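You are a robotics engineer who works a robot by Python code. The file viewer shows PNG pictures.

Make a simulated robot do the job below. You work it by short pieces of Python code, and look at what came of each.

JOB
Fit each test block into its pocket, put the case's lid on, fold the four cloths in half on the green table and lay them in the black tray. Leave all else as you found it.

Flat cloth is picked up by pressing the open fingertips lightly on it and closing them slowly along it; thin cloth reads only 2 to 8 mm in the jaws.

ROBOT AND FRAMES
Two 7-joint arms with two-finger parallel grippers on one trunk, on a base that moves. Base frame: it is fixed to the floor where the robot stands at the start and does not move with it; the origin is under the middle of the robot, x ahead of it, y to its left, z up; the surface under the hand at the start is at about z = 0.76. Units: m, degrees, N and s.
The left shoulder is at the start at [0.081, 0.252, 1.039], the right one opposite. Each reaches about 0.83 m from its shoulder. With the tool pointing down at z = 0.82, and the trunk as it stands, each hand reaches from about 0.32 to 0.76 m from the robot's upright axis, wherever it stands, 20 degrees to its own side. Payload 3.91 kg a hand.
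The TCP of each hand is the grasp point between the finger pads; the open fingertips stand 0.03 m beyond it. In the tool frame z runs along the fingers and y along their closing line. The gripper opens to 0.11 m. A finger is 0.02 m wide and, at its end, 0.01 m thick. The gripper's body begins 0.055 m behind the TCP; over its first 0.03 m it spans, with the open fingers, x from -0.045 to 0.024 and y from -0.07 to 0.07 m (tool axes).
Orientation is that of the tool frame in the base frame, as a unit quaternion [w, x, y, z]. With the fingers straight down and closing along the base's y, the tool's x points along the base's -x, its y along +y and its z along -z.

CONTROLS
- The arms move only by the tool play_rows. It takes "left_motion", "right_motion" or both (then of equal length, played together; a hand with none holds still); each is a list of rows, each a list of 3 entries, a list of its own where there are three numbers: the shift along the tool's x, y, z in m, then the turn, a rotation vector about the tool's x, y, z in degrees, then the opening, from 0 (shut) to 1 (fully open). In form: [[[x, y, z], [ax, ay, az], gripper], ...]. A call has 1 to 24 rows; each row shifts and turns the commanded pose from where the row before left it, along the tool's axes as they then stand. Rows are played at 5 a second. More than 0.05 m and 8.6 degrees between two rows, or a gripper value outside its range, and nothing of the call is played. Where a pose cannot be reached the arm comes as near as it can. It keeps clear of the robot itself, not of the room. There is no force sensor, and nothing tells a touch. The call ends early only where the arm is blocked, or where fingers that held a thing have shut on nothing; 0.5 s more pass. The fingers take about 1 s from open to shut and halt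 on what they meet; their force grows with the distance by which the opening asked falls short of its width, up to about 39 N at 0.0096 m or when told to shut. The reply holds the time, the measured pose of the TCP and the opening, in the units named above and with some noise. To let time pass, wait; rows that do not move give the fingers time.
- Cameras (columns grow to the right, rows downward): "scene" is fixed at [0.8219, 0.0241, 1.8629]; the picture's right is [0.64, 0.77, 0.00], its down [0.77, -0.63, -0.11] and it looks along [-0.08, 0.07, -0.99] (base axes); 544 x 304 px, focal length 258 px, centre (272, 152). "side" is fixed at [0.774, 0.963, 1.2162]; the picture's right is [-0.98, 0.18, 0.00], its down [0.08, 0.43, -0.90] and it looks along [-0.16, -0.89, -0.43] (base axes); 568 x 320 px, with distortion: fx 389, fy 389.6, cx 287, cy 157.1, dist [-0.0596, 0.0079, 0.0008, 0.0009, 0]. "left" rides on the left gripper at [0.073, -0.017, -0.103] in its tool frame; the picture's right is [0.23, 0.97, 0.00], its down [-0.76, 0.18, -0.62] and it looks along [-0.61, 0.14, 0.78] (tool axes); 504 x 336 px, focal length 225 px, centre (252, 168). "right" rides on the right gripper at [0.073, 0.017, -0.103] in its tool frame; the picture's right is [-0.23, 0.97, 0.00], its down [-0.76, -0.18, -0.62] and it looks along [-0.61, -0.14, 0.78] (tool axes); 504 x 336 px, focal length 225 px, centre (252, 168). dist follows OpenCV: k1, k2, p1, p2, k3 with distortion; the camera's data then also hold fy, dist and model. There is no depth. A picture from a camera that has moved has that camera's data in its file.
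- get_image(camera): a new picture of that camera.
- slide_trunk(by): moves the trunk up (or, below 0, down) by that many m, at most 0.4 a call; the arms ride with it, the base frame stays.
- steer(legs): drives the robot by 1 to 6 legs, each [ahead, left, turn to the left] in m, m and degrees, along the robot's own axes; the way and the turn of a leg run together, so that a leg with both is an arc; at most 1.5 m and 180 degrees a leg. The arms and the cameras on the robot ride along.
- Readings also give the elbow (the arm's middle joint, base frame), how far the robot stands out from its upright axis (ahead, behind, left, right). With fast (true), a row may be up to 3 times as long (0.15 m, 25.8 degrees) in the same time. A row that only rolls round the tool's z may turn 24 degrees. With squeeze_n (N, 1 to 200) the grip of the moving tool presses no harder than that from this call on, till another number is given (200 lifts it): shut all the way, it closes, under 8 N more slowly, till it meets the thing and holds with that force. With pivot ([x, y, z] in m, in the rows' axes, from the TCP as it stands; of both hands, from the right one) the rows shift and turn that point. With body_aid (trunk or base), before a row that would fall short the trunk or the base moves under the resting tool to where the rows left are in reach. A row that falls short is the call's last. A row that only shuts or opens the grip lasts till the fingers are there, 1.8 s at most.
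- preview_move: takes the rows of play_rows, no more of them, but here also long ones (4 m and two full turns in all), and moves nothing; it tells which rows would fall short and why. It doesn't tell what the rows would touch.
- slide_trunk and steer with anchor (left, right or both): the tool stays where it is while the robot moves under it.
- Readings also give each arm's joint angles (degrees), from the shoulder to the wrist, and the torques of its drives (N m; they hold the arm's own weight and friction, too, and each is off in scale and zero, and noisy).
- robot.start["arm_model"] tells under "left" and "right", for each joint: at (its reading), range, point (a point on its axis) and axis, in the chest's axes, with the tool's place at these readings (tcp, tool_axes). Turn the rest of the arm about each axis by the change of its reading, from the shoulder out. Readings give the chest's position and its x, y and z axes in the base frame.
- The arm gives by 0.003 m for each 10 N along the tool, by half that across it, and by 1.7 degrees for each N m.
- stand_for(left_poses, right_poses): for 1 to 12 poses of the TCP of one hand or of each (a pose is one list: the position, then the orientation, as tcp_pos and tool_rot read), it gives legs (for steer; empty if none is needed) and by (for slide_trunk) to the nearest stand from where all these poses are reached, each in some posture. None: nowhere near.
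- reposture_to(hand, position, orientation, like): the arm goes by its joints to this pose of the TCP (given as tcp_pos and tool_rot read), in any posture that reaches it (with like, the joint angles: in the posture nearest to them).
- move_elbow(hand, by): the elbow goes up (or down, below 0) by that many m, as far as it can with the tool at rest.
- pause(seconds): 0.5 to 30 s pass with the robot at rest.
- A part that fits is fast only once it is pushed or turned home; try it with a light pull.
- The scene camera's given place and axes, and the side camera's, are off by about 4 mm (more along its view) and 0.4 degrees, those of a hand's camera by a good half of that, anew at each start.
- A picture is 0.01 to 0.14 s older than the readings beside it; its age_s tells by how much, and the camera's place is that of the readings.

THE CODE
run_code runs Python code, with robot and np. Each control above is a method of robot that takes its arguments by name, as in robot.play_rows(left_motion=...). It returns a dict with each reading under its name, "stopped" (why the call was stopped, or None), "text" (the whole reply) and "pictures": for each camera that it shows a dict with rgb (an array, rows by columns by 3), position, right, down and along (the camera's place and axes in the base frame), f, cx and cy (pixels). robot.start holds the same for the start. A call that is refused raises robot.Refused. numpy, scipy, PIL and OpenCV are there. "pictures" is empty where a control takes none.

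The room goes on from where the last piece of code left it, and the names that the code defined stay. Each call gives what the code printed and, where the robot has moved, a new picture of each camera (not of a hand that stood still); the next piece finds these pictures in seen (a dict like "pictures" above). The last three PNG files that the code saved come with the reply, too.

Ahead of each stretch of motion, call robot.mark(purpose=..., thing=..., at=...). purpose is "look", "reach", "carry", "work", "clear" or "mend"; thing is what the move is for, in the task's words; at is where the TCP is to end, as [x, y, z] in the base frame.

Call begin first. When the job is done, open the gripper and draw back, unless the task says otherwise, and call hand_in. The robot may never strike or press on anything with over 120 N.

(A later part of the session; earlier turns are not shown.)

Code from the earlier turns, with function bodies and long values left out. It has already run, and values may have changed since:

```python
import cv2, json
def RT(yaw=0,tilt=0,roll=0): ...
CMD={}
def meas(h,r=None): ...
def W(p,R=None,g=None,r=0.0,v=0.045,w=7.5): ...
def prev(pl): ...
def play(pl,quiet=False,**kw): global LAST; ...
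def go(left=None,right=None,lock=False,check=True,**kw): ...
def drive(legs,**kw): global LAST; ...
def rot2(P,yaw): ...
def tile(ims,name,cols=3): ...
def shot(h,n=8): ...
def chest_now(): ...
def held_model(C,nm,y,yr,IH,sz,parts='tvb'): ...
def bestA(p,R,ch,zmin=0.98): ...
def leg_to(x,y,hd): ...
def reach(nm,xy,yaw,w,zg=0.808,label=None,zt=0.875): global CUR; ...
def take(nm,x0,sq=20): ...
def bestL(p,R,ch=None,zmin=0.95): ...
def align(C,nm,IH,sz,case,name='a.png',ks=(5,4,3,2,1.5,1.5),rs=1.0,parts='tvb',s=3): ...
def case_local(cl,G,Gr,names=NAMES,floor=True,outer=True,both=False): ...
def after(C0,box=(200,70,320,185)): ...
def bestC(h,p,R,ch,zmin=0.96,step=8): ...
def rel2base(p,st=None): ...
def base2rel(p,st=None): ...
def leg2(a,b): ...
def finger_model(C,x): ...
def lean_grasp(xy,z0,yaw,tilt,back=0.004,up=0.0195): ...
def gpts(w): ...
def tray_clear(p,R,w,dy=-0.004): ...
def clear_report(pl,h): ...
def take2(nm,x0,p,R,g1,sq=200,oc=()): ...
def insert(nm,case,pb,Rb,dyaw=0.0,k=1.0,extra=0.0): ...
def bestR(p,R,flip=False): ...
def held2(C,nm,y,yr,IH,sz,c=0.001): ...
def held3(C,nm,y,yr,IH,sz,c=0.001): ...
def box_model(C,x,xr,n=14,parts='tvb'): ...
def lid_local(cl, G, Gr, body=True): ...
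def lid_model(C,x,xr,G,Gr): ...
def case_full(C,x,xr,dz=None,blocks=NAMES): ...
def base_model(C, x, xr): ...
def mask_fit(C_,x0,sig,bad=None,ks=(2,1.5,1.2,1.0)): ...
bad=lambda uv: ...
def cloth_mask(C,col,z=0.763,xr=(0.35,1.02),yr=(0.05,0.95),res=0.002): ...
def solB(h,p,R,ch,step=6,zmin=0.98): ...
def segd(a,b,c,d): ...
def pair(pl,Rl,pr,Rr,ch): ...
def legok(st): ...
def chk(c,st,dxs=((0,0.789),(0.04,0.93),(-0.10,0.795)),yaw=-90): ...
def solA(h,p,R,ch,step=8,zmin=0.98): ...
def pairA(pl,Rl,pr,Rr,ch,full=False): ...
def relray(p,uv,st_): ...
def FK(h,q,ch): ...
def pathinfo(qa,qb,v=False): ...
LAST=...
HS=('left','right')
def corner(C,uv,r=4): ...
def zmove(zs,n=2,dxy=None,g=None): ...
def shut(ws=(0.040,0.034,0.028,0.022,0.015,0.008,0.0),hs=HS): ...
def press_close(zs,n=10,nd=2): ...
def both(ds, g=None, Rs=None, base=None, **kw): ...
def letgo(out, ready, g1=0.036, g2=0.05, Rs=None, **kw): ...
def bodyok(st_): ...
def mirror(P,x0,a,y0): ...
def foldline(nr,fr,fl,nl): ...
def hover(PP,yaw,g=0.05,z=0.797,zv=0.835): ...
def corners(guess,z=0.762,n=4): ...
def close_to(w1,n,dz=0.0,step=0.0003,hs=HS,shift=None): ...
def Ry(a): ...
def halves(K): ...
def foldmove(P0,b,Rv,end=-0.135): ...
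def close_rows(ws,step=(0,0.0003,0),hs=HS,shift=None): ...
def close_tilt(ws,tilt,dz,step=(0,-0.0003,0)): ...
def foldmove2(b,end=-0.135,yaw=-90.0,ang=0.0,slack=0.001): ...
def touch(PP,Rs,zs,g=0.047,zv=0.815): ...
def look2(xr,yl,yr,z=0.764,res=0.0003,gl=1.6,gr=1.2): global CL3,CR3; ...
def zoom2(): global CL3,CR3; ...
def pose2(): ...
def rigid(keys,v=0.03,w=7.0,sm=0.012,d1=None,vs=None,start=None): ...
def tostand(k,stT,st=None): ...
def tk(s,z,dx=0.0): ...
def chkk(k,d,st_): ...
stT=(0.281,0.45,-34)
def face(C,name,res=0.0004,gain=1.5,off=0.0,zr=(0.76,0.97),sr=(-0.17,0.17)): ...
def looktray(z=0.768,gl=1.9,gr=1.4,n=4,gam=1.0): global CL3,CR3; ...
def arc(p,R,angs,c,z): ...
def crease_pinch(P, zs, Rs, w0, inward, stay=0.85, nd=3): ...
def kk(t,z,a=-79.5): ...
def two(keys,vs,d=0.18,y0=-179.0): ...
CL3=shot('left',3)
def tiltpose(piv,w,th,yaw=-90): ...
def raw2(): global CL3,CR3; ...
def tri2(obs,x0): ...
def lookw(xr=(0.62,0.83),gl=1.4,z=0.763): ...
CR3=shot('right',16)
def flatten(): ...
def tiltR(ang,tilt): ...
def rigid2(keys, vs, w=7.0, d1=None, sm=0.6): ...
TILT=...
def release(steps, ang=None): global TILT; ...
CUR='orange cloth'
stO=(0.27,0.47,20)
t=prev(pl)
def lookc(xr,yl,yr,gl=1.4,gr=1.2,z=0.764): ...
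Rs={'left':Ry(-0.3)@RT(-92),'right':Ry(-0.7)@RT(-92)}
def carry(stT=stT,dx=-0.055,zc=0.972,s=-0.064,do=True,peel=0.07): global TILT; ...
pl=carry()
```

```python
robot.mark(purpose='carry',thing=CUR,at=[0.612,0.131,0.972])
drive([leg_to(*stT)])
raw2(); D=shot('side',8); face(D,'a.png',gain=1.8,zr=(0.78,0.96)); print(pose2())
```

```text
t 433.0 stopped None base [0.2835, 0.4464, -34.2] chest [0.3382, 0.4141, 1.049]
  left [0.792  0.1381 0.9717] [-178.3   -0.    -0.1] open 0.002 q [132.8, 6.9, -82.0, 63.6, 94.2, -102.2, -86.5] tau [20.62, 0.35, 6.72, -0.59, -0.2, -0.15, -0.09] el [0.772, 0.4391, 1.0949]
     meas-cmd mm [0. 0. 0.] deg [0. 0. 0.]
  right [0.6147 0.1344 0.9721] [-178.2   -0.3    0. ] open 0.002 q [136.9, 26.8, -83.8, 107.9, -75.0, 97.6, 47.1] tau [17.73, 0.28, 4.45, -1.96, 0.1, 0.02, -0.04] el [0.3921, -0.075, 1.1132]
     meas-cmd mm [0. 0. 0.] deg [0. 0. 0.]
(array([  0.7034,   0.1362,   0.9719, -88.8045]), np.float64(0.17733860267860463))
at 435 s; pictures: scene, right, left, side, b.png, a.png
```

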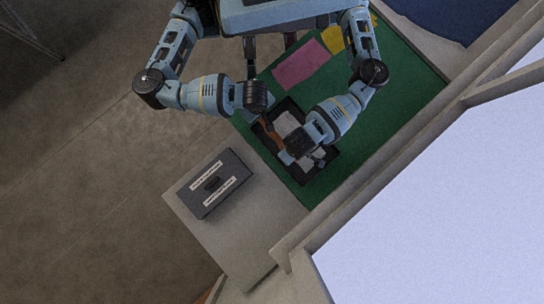

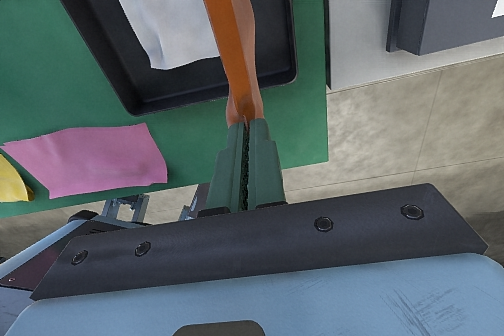

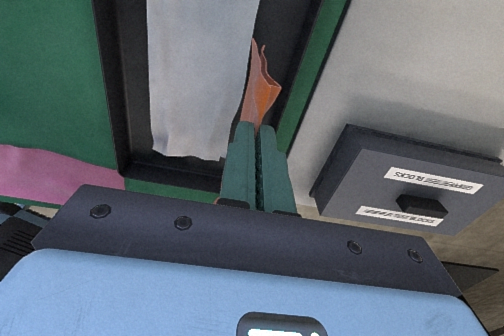

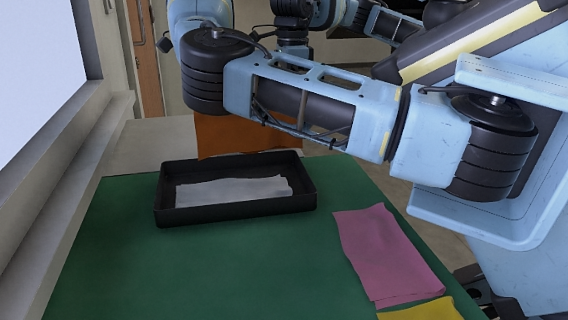

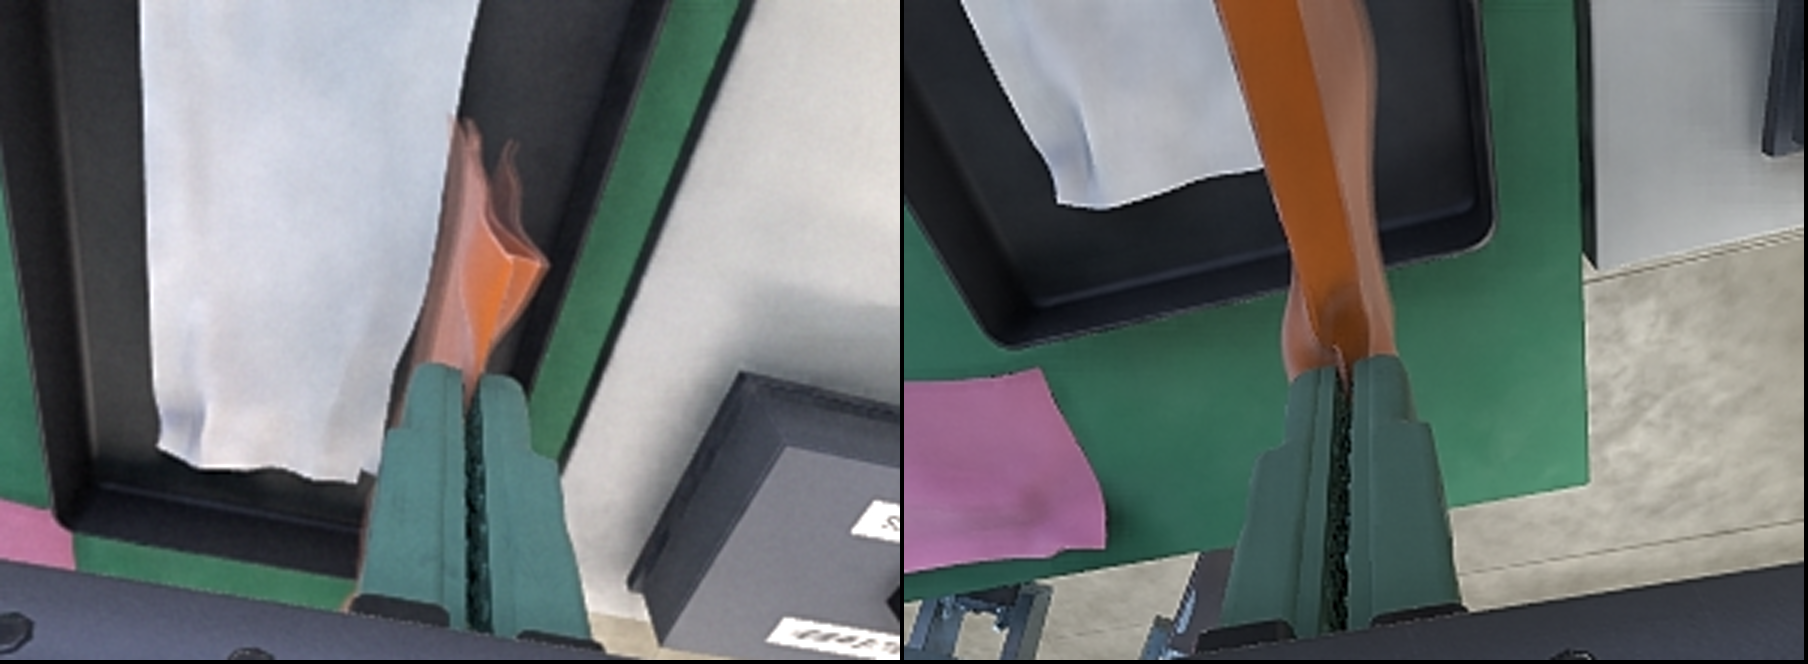

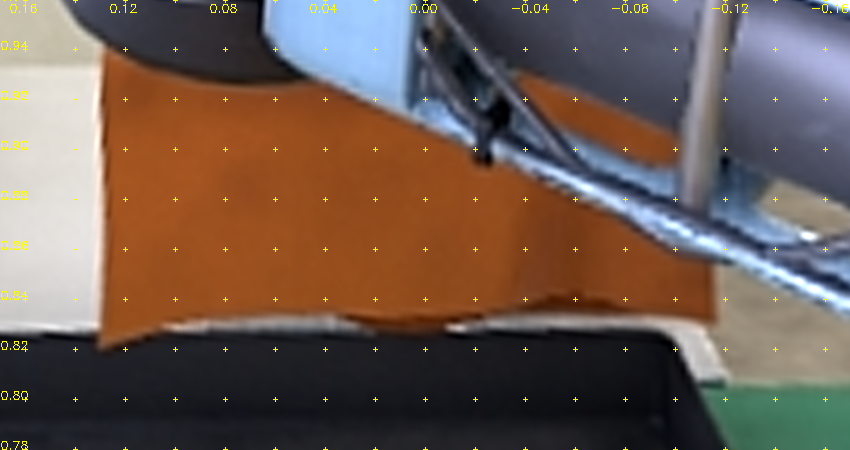

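```python
def lay(s0,zf,dx=-0.004,tl=16,zt=0.0,first=True):
    global TILT
    # s0: where the slant starts; the hem touches about 0.014 further on
    keys=([tk(s0+0.008,0.955,dx)+(0,)] if first else [])+[tk(s0,0.922+zt,dx)+(0,),tk(s0+0.030,0.890+zt,dx)+(4,),tk(s0+0.068,0.864+zt,dx)+(9,),tk(s0+0.112,zf+0.012,dx)+(tl-1,),tk(s0+0.122,zf,dx)+(tl,)]
    vs=([.018] if first else [])+[.012,.015,.018,.018,.012]
    pl=rigid2(keys,vs=vs); t=prev(pl); print(t,[np.round(a[0],3).tolist() for a in pl['right']])
    if 'every row is in reach' not in t: return
    robot.mark(purpose='carry',thing=CUR,at=pl['right'][-1][0].tolist())
    play(pl); TILT=float(tl)
lay(-0.080,0.808)
looktray(n=4,gl=1.5,gr=1.2); raw2()
```

```text
every row is in reach [[0.62, 0.133, 0.97], [0.633, 0.13, 0.966], [0.649, 0.127, 0.96], [0.661, 0.123, 0.953], [0.664, 0.12, 0.942], [0.664, 0.118, 0.931], [0.664, 0.12, 0.919], [0.664, 0.129, 0.908], [0.663, 0.14, 0.898], [0.663, 0.153, 0.887], [0.663, 0.168, 0.877], [0.663, 0.183, 0.866], [0.662, 0.198, 0.854], [0.662, 0.211, 0.842], [0.662, 0.225, 0.829], [0.662, 0.236, 0.818], [0.662, 0.243, 0.81], [0.662, 0.246, 0.807]]
rows 18
t 438.8 stopped None base [0.2835, 0.4464, -34.2] chest [0.338, 0.4145, 1.05]
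  left [0.8382 0.2487 0.8066] [-178.8    0.3   15.9] open 0.002 q [113.3, 37.9, -84.3, 97.2, 81.0, -74.5, -85.8] tau [18.18, -0.13, 7.85, 1.08, -0.14, 0.26, -0.07] el [0.8238, 0.6087, 0.9919]
     meas-cmd mm [-0.5 -0.  -0.2] deg [ 0.1  0.2 -0.3]
  right [0.6614 0.2452 0.8068] [-178.3    0.1   16.1] open 0.002 q [126.4, -0.7, -101.1, 98.5, -95.9, 93.1, 63.7] tau [17.34, 0.19, 4.9, -0.51, -0.07, 0.13, -0.04] el [0.5048, 0.0381, 1.0488]
     meas-cmd mm [-0.2 -0.4 -0. ] deg [-0.1 -0.   0.1]
at 439 s; pictures: scene, right, left, side, c.png, b.png
```

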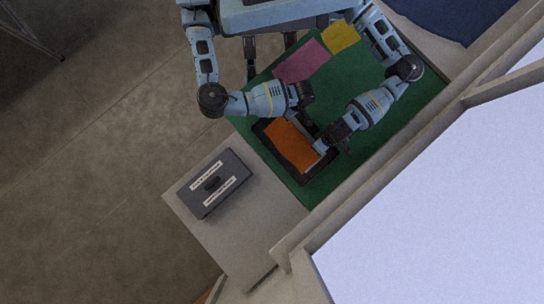

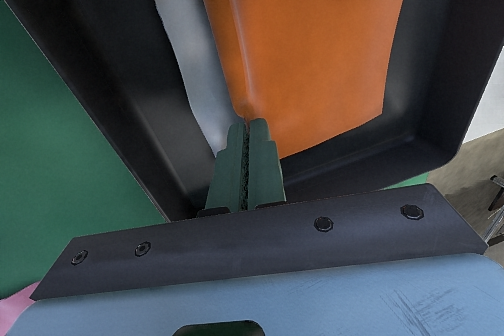

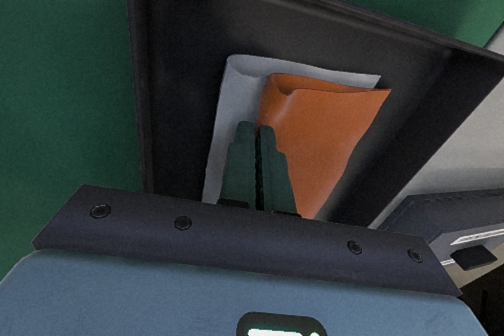

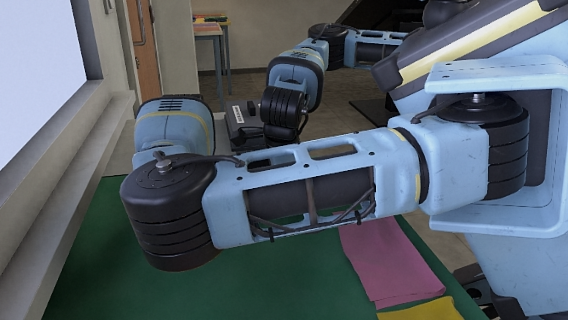

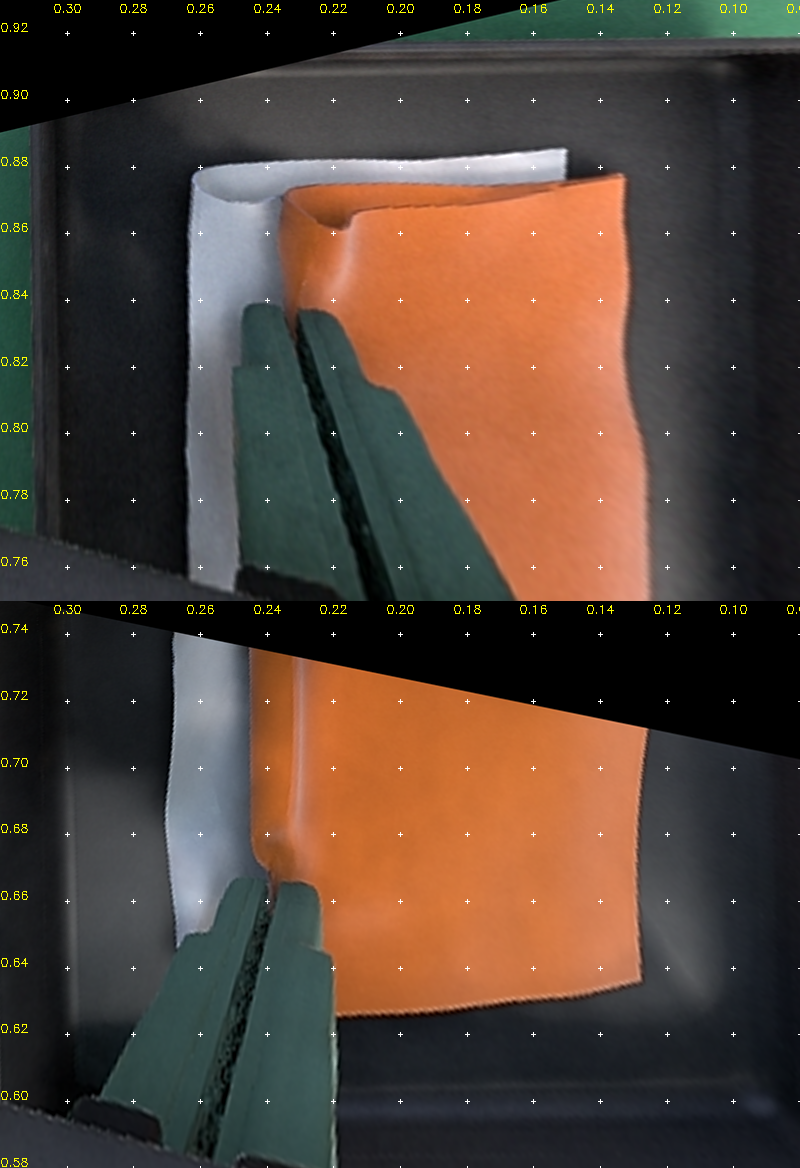

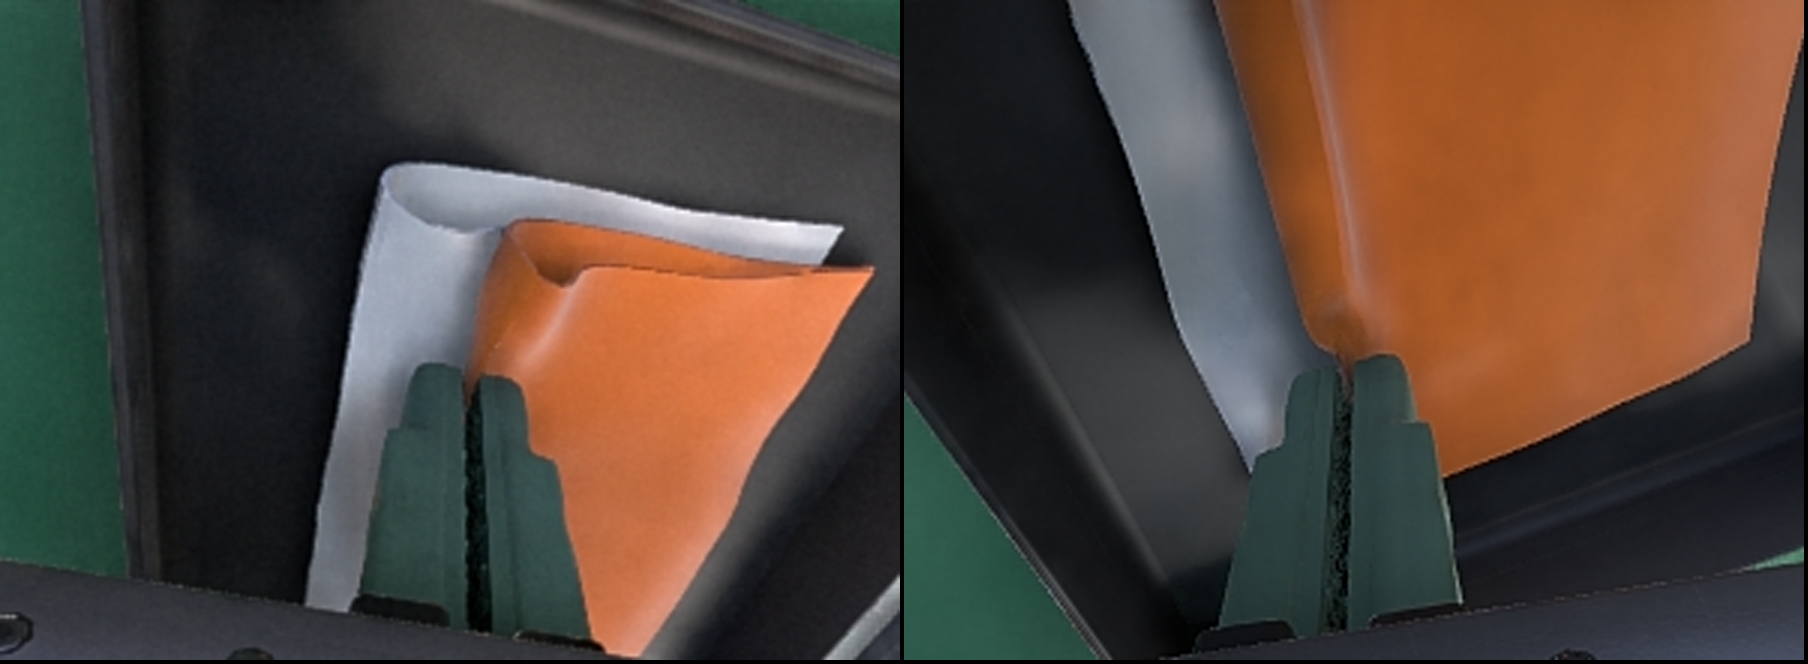

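```python
robot.mark(purpose='clear',thing=CUR,at=[0.662,0.247,0.88])
release([(0.003,0.0,0.013,15),(0.006,0.0,0.015,13),(0.011,0.001,0.015,11),(0.016,0.005,0.015,9),(0.019,0.014,0.015,7),(0.018,0.030,0.017,5),(0.014,0.05,0.022,2),(0.008,0.070,0.028,0)])
looktray(n=4,gl=1.5,gr=1.2); raw2()
```

```text
rows 8
t 440.9 stopped None base [0.2835, 0.4464, -34.2] chest [0.3382, 0.4144, 1.0481]
  left [0.8379 0.2485 0.8775] [-178.7    0.2   -0. ] open 0.028 q [124.3, 29.0, -85.7, 87.5, 90.5, -94.6, -86.3] tau [20.08, 0.0, 8.27, -0.11, 0.09, -0.16, -0.12] el [0.8221, 0.5549, 1.043]
     meas-cmd mm [-0.8  0.  -0.5] deg [-0.   0.2 -0.2]
  right [0.6617 0.2454 0.8777] [-178.4    0.     0.2] open 0.0278 q [127.7, 7.8, -88.9, 101.0, -85.9, 91.0, 57.7] tau [18.68, -0.01, 5.19, -1.34, 0.02, 0.06, -0.03] el [0.4789, -0.0032, 1.061]
     meas-cmd mm [ 0.1  0.  -0.3] deg [-0.2 -0.  -0. ]
at 441 s; pictures: scene, right, left, side, c.png, b.png
```

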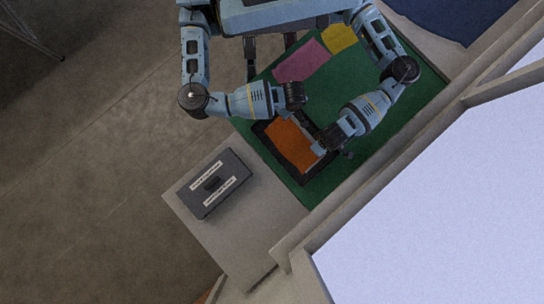

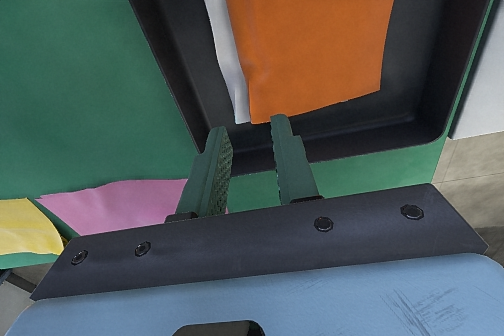

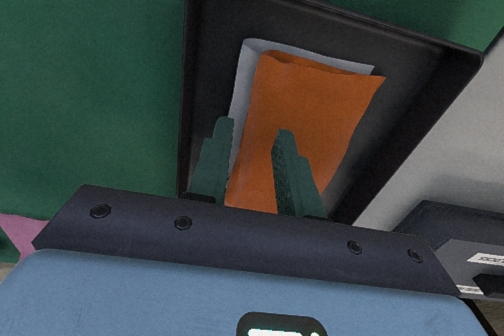

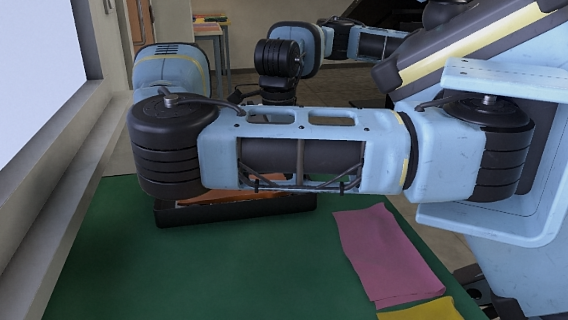

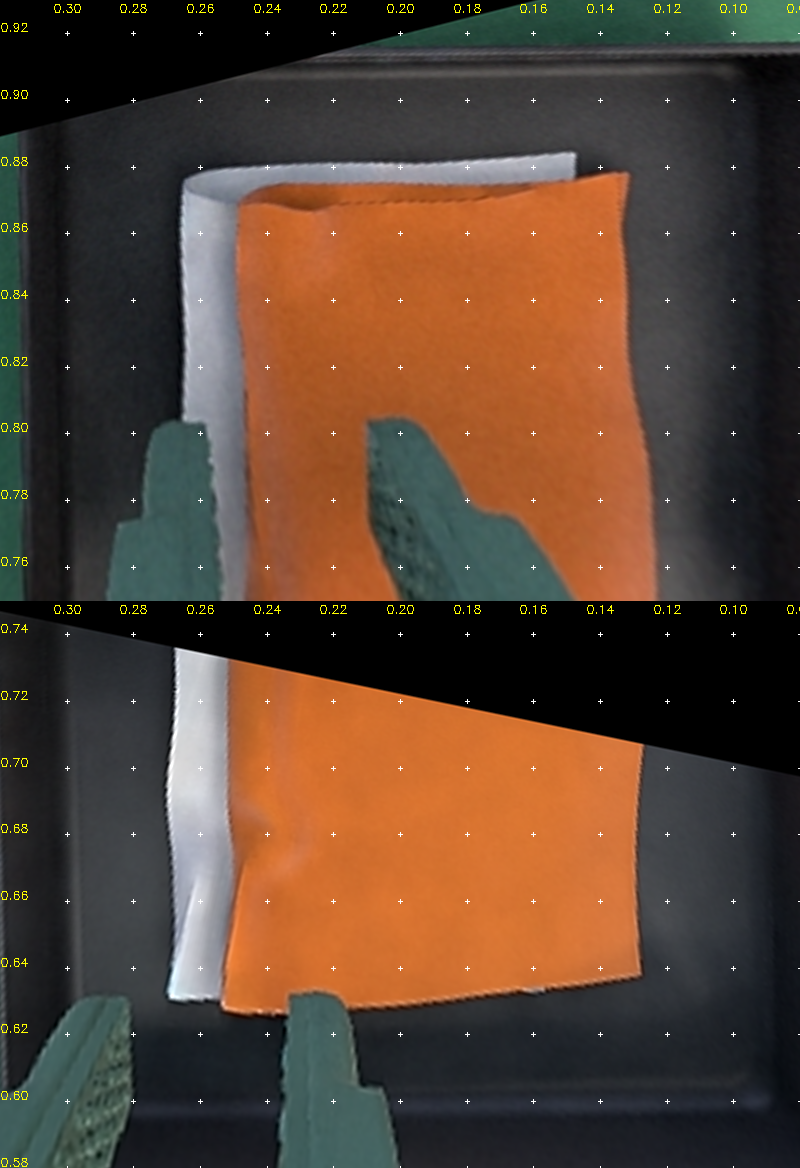

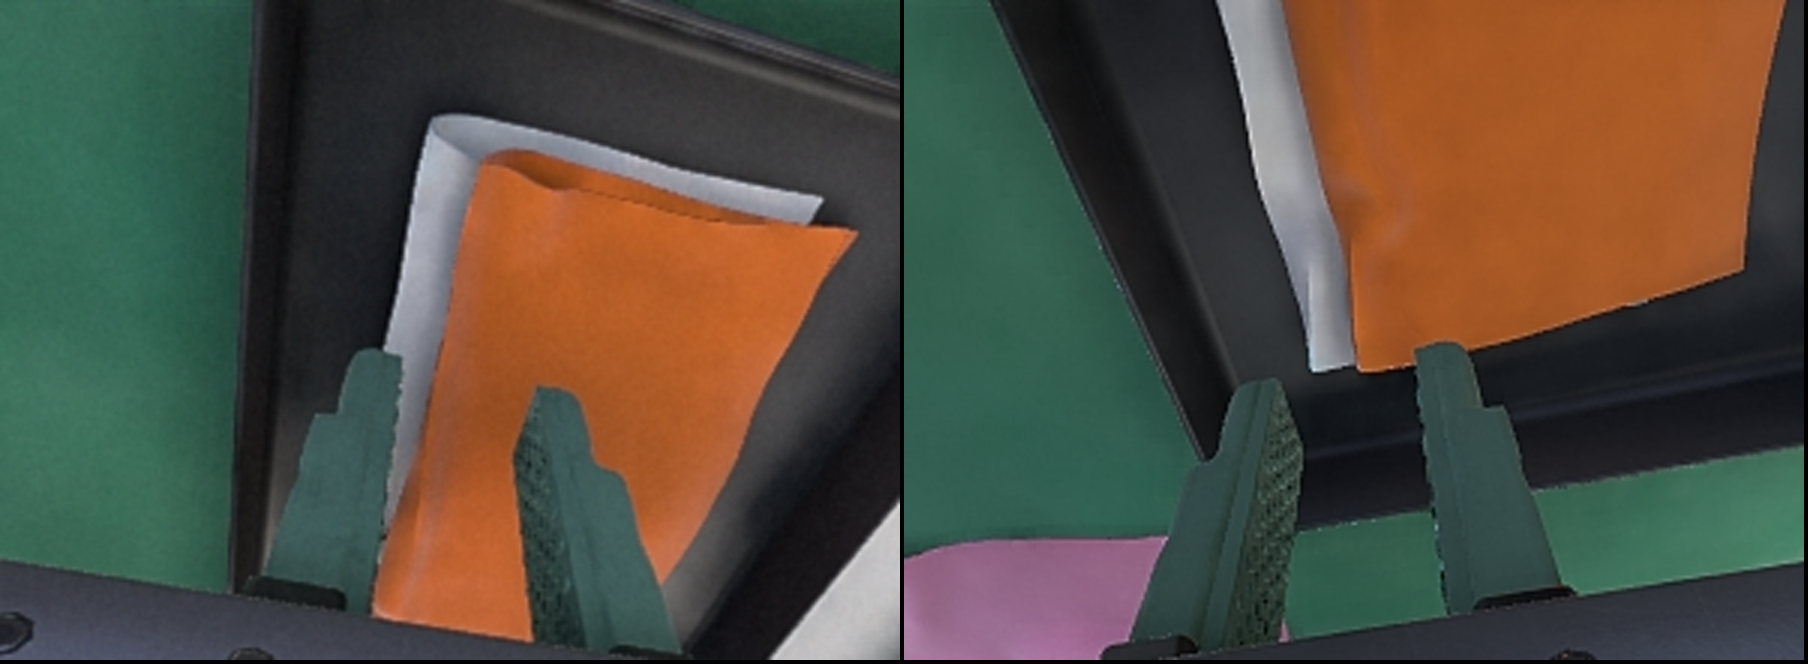

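```python
CUR='pink cloth'; stP=(0.06,0.45,0)
def arcpts(leg,st=None,n=8):
    x0,y0,h0=st or LAST['robot x, y, heading']; out=[]
    for f in np.linspace(0,1,n+1):
        th=np.radians(leg[2]*f); d=np.array(leg[:2])*f
        if abs(th)>1e-4: d=np.array([[np.sin(th),-(1-np.cos(th))],[1-np.cos(th),np.sin(th)]])/th@d
        q=rot2(d,h0); out.append((x0+q[0],y0+q[1],h0+leg[2]*f))
    return out
lg=leg_to(*stP); print(lg,[(np.round(s,3).tolist(),legok(s),bodyok(s)) for s in arcpts(lg,n=4)])
robot.mark(purpose='reach',thing=CUR,at=[0.45,0.351,0.818])
drive([lg]); print(pose2())
pl=rigid2([(0.46,0.448,0.85,-8,0),(0.450,0.442,0.818,0,0)],vs=[.032,.018],d1=0.183)
for h in HS: pl[h]=[(a,b,(0.028+0.003*min(1,(i+1)/3))/0.11) for i,(a,b,c) in enumerate(pl[h])]
t=prev(pl); print(t,len(pl['left']))
if 'every row is in reach' in t:
    play(pl); lookc((0.40,0.61),(0.44,0.61),(0.28,0.45))
```

```text
[-0.21789872982000633, -0.06321139398836577, 34.2] [([0.284, 0.446, -34.2], True, np.True_), ([0.228, 0.46, -25.65], True, np.True_), ([0.172, 0.465, -17.1], True, np.True_), ([0.115, 0.462, -8.55], True, np.True_), ([0.06, 0.45, 0.0], True, np.True_)]
t 443.2 stopped None base [0.0644, 0.4531, -0.5] chest [0.1259, 0.4544, 1.0483]
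  left [0.6339 0.5928 0.8777] [-145.2    0.2   -0.1] open 0.028 q [124.3, 29.0, -85.7, 87.5, 90.5, -94.7, -86.3] tau [19.39, -0.82, 7.8, -0.13, -0.01, -0.06, -0.08] el [0.451, 0.84, 1.0429]
     meas-cmd mm [0. 0. 0.] deg [0. 0. 0.]
  right [0.4881 0.4929 0.8779] [-144.8    0.1   -0. ] open 0.0278 q [127.6, 7.8, -88.8, 100.9, -85.7, 91.0, 57.7] tau [17.8, 0.66, 5.06, -0.94, -0.06, -0.01, -0.07] el [0.4741, 0.185, 1.06]
     meas-cmd mm [0. 0. 0.] deg [0. 0. 0.]
(array([  0.561 ,   0.5429,   0.8778, -55.5816]), np.float64(0.17674176076977396))
every row is in reach 11
rows 11
t 446.0 stopped None base [0.0641, 0.453, -0.4] chest [0.126, 0.4544, 1.0475]
  left [0.4495 0.5332 0.8177] [-89.8  -0.1   0.1] open 0.031 q [118.1, 29.4, -89.8, 124.5, 84.4, -90.8, 5.5] tau [15.38, 0.23, 7.45, 0.74, 0.1, -0.05, -0.1] el [0.448, 0.8422, 1.007]
     meas-cmd mm [-0.5 -0.3 -0.3] deg [ 0.1 -0.1 -0.2]
  right [0.45   0.3507 0.8173] [-89.2  -0.   -0.3] open 0.0308 q [121.4, 33.3, -93.2, 126.0, -94.0, 87.6, 1.7] tau [16.36, -1.01, 4.54, -0.5, 0.01, 0.04, -0.02] el [0.4341, 0.0431, 1.0231]
     meas-cmd mm [ 0.   0.2 -0.7] deg [-0.   0.3  0.1]
at 446 s; pictures: scene, right, left, side, c.png, b.png
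```

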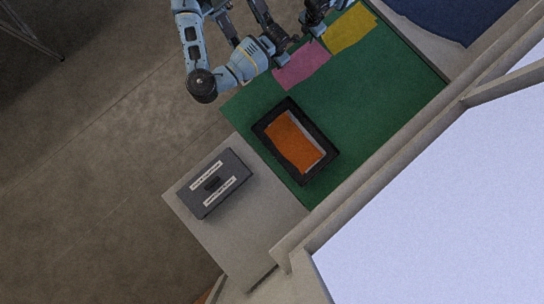

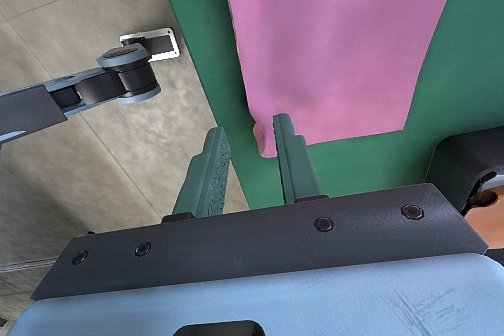

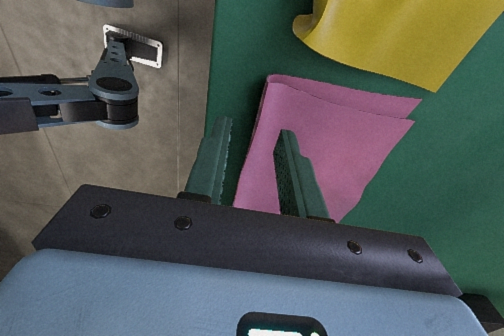

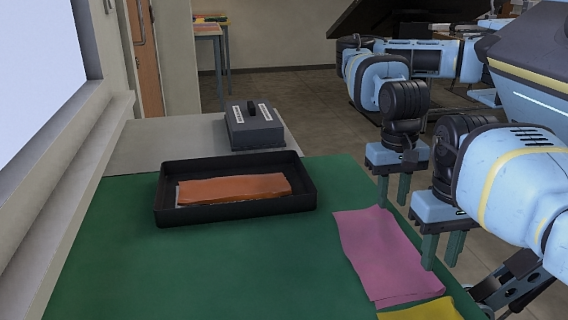

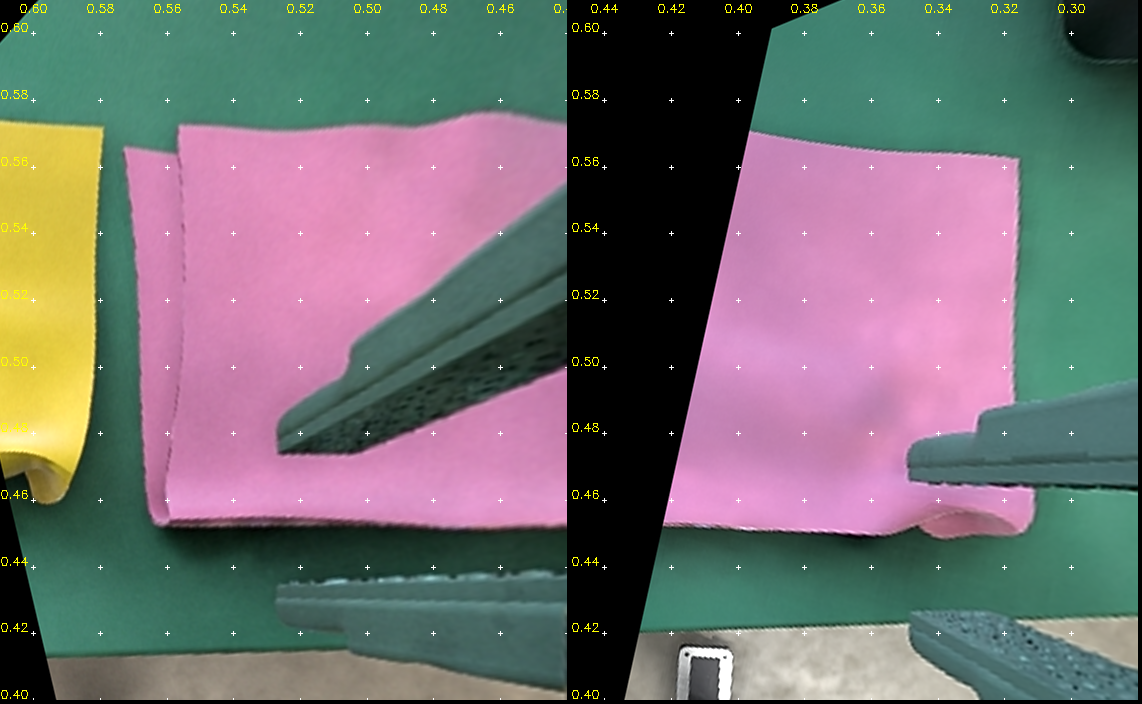

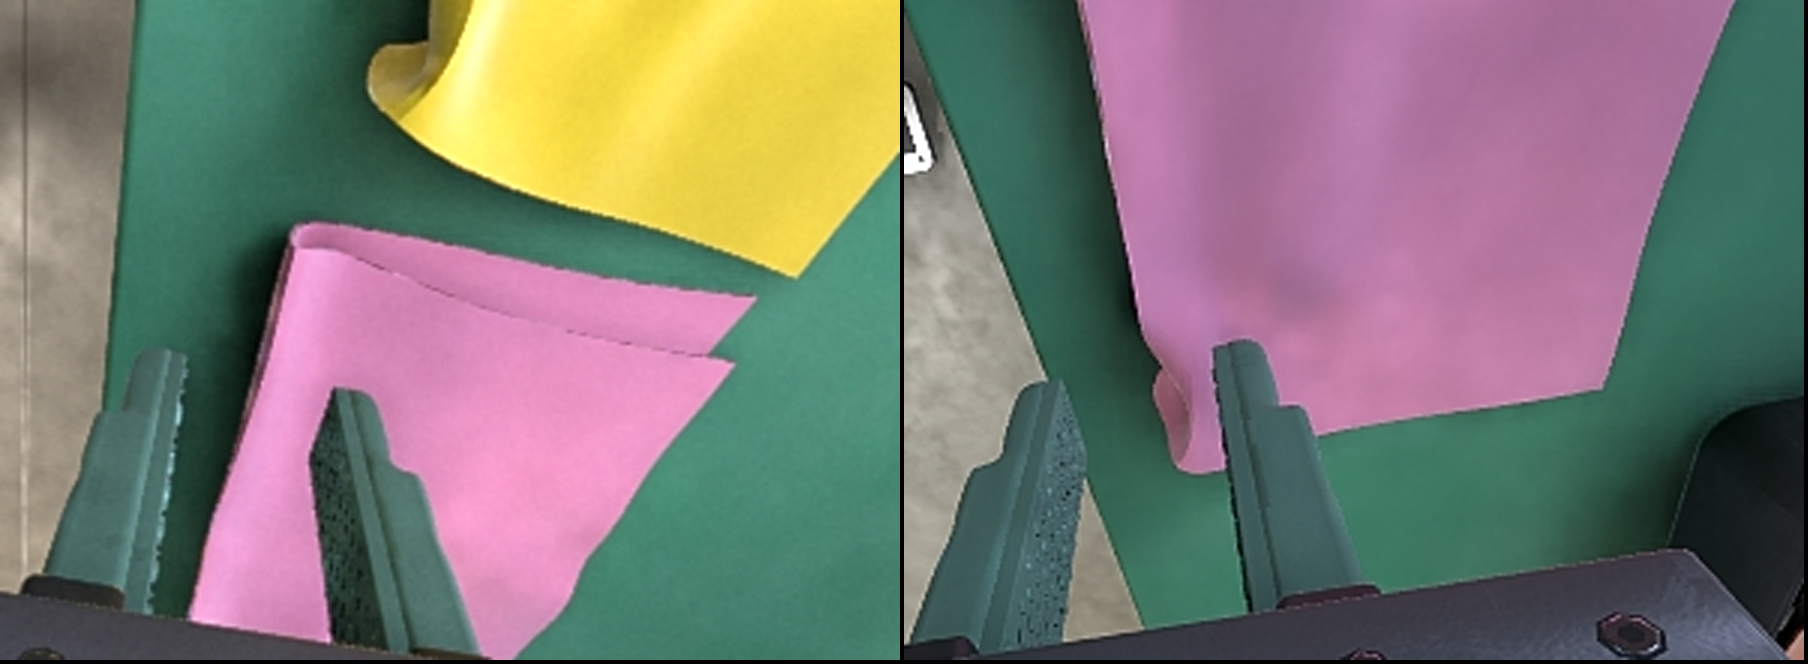

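```python
robot.mark(purpose='reach',thing=CUR,at=[0.466,0.352,0.788])
Rs={'left':Ry(-0.3)@RT(-90.5),'right':Ry(-0.7)@RT(-90.5)}
r=crease_pinch({'left':(0.4548,0.531),'right':(0.4528,0.352)},{'left':0.7868,'right':0.7876},Rs,{'left':0.028,'right':0.028},(1.0,-0.008),stay=1.0,nd=4)
lookc((0.40,0.61),(0.44,0.61),(0.28,0.45))
```

```text
rows 11
t 448.4 stopped None base [0.0641, 0.453, -0.4] chest [0.1243, 0.4542, 1.0476]
  left [0.4657 0.5304 0.7893] [-90.6  -0.2   0.1] open 0.0068 q [115.3, 28.6, -91.7, 120.0, 80.7, -89.0, 1.4] tau [14.68, 0.06, 6.25, -1.18, -1.07, 0.14, -0.09] el [0.4481, 0.8369, 0.991]
     meas-cmd mm [-2.5 -0.5  2.5] deg [ 0.2  0.2 -0.1]
  right [0.4628 0.352  0.7907] [-90.4  -0.    0.5] open 0.0076 q [118.5, 32.8, -95.0, 123.0, -98.5, 85.8, 0.8] tau [14.9, 0.15, 3.96, -1.86, -0.87, -0.14, -0.21] el [0.435, 0.045, 1.0069]
     meas-cmd mm [-3.4  0.1  3.1] deg [-0.   0.2  0.1]
at 448 s; pictures: scene, right, left, side, c.png, b.png
```

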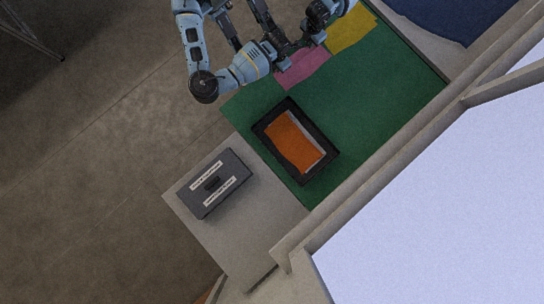

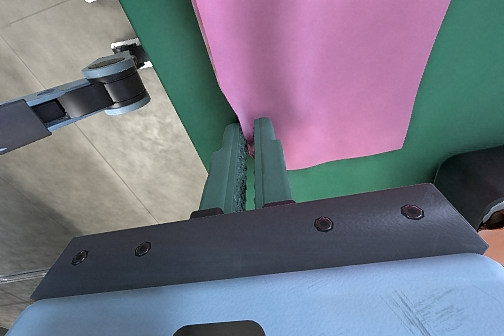

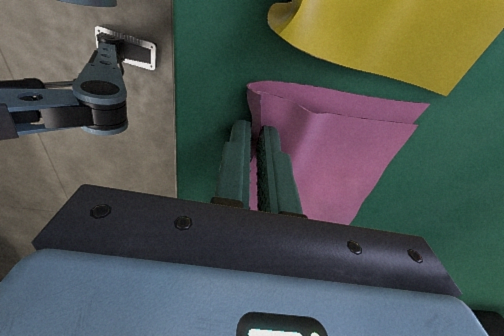

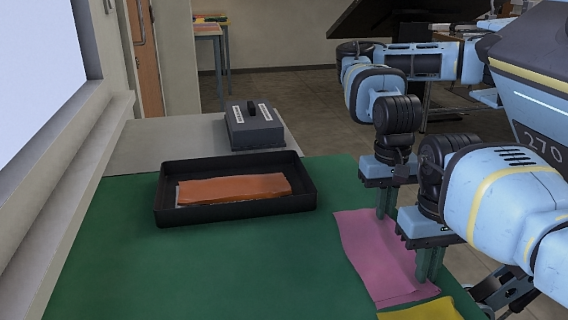

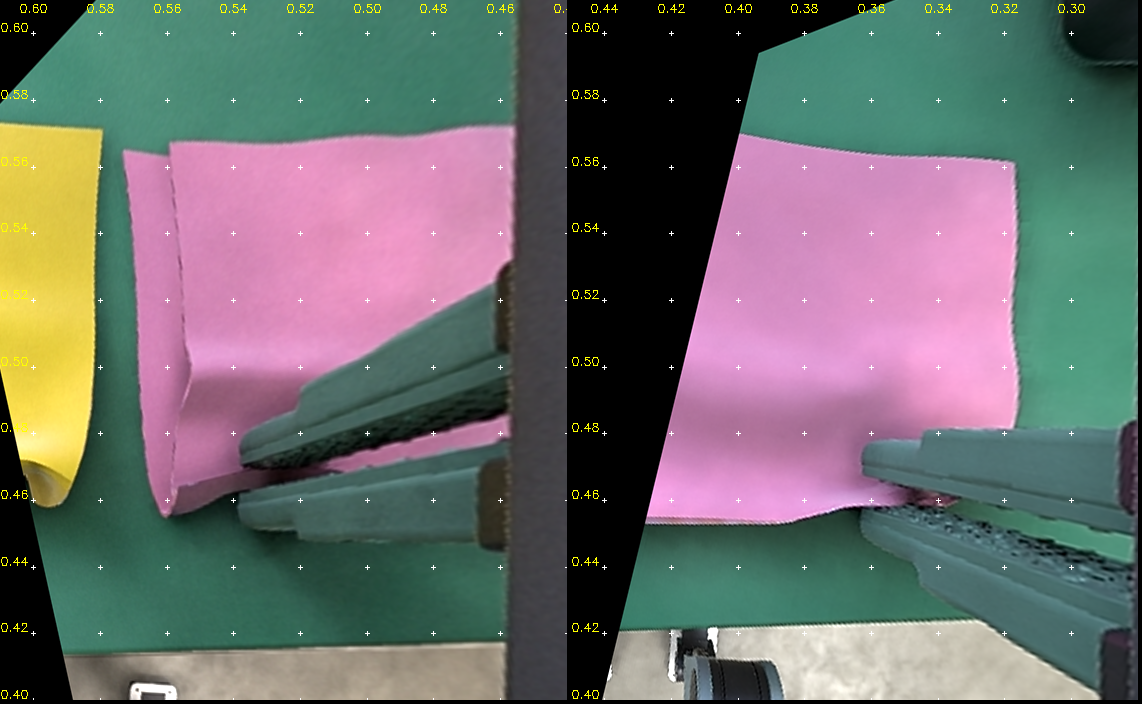

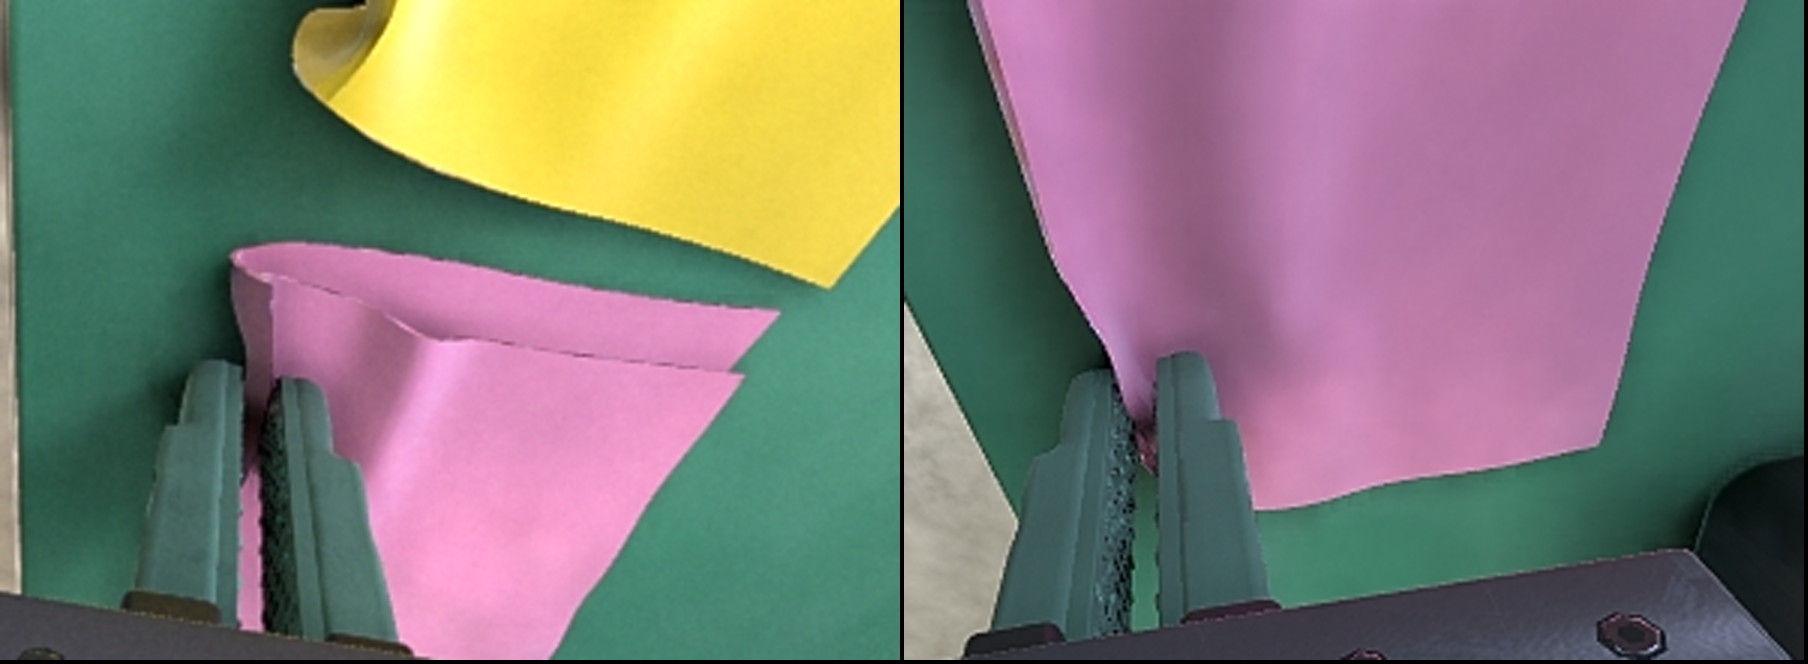

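```python
def firstlift(yaw,dy=0.0):
    robot.mark(purpose='carry',thing=CUR,at=(CMD['right'][0]+[0,0,0.027]).tolist())
    wp={}
    for h in HS:
        p=meas(h)[0]; c=CMD[h][0]
        wp[h]=[W([p[0]+0.0005,c[1],p[2]+0.002],RT(yaw),0,r=0.002,v=0.003),W([p[0]+0.004,c[1]+dy,0.815],RT(yaw),0,v=0.012)]
    return go(left=wp['left'],right=wp['right'],lock=True)
firstlift(-90.5)
lookc((0.40,0.61),(0.44,0.61),(0.28,0.45))
```

```text
rows 6
t 450.1 stopped None base [0.0641, 0.453, -0.4] chest [0.1256, 0.4543, 1.0494]
  left [0.4695 0.5308 0.8145] [-90.5  -0.2   0.1] open 0.002 q [117.9, 28.8, -90.1, 120.3, 84.1, -90.3, 1.3] tau [15.97, -0.53, 6.77, 0.25, 0.06, 0.06, -0.07] el [0.449, 0.8378, 1.007]
     meas-cmd mm [-0.2 -0.1 -0.5] deg [ 0.2 -0.1  0. ]
  right [0.4666 0.3521 0.8154] [-90.3  -0.3  -0.2] open 0.0024 q [120.3, 33.0, -92.6, 122.8, -94.7, 87.5, 0.0] tau [16.31, -0.84, 4.68, -0.2, -0.1, -0.1, -0.05] el [0.435, 0.045, 1.02]
     meas-cmd mm [-0.2  0.2  0.4] deg [0.3 0.2 0.2]
at 450 s; pictures: scene, right, left, side, c.png, b.png
```

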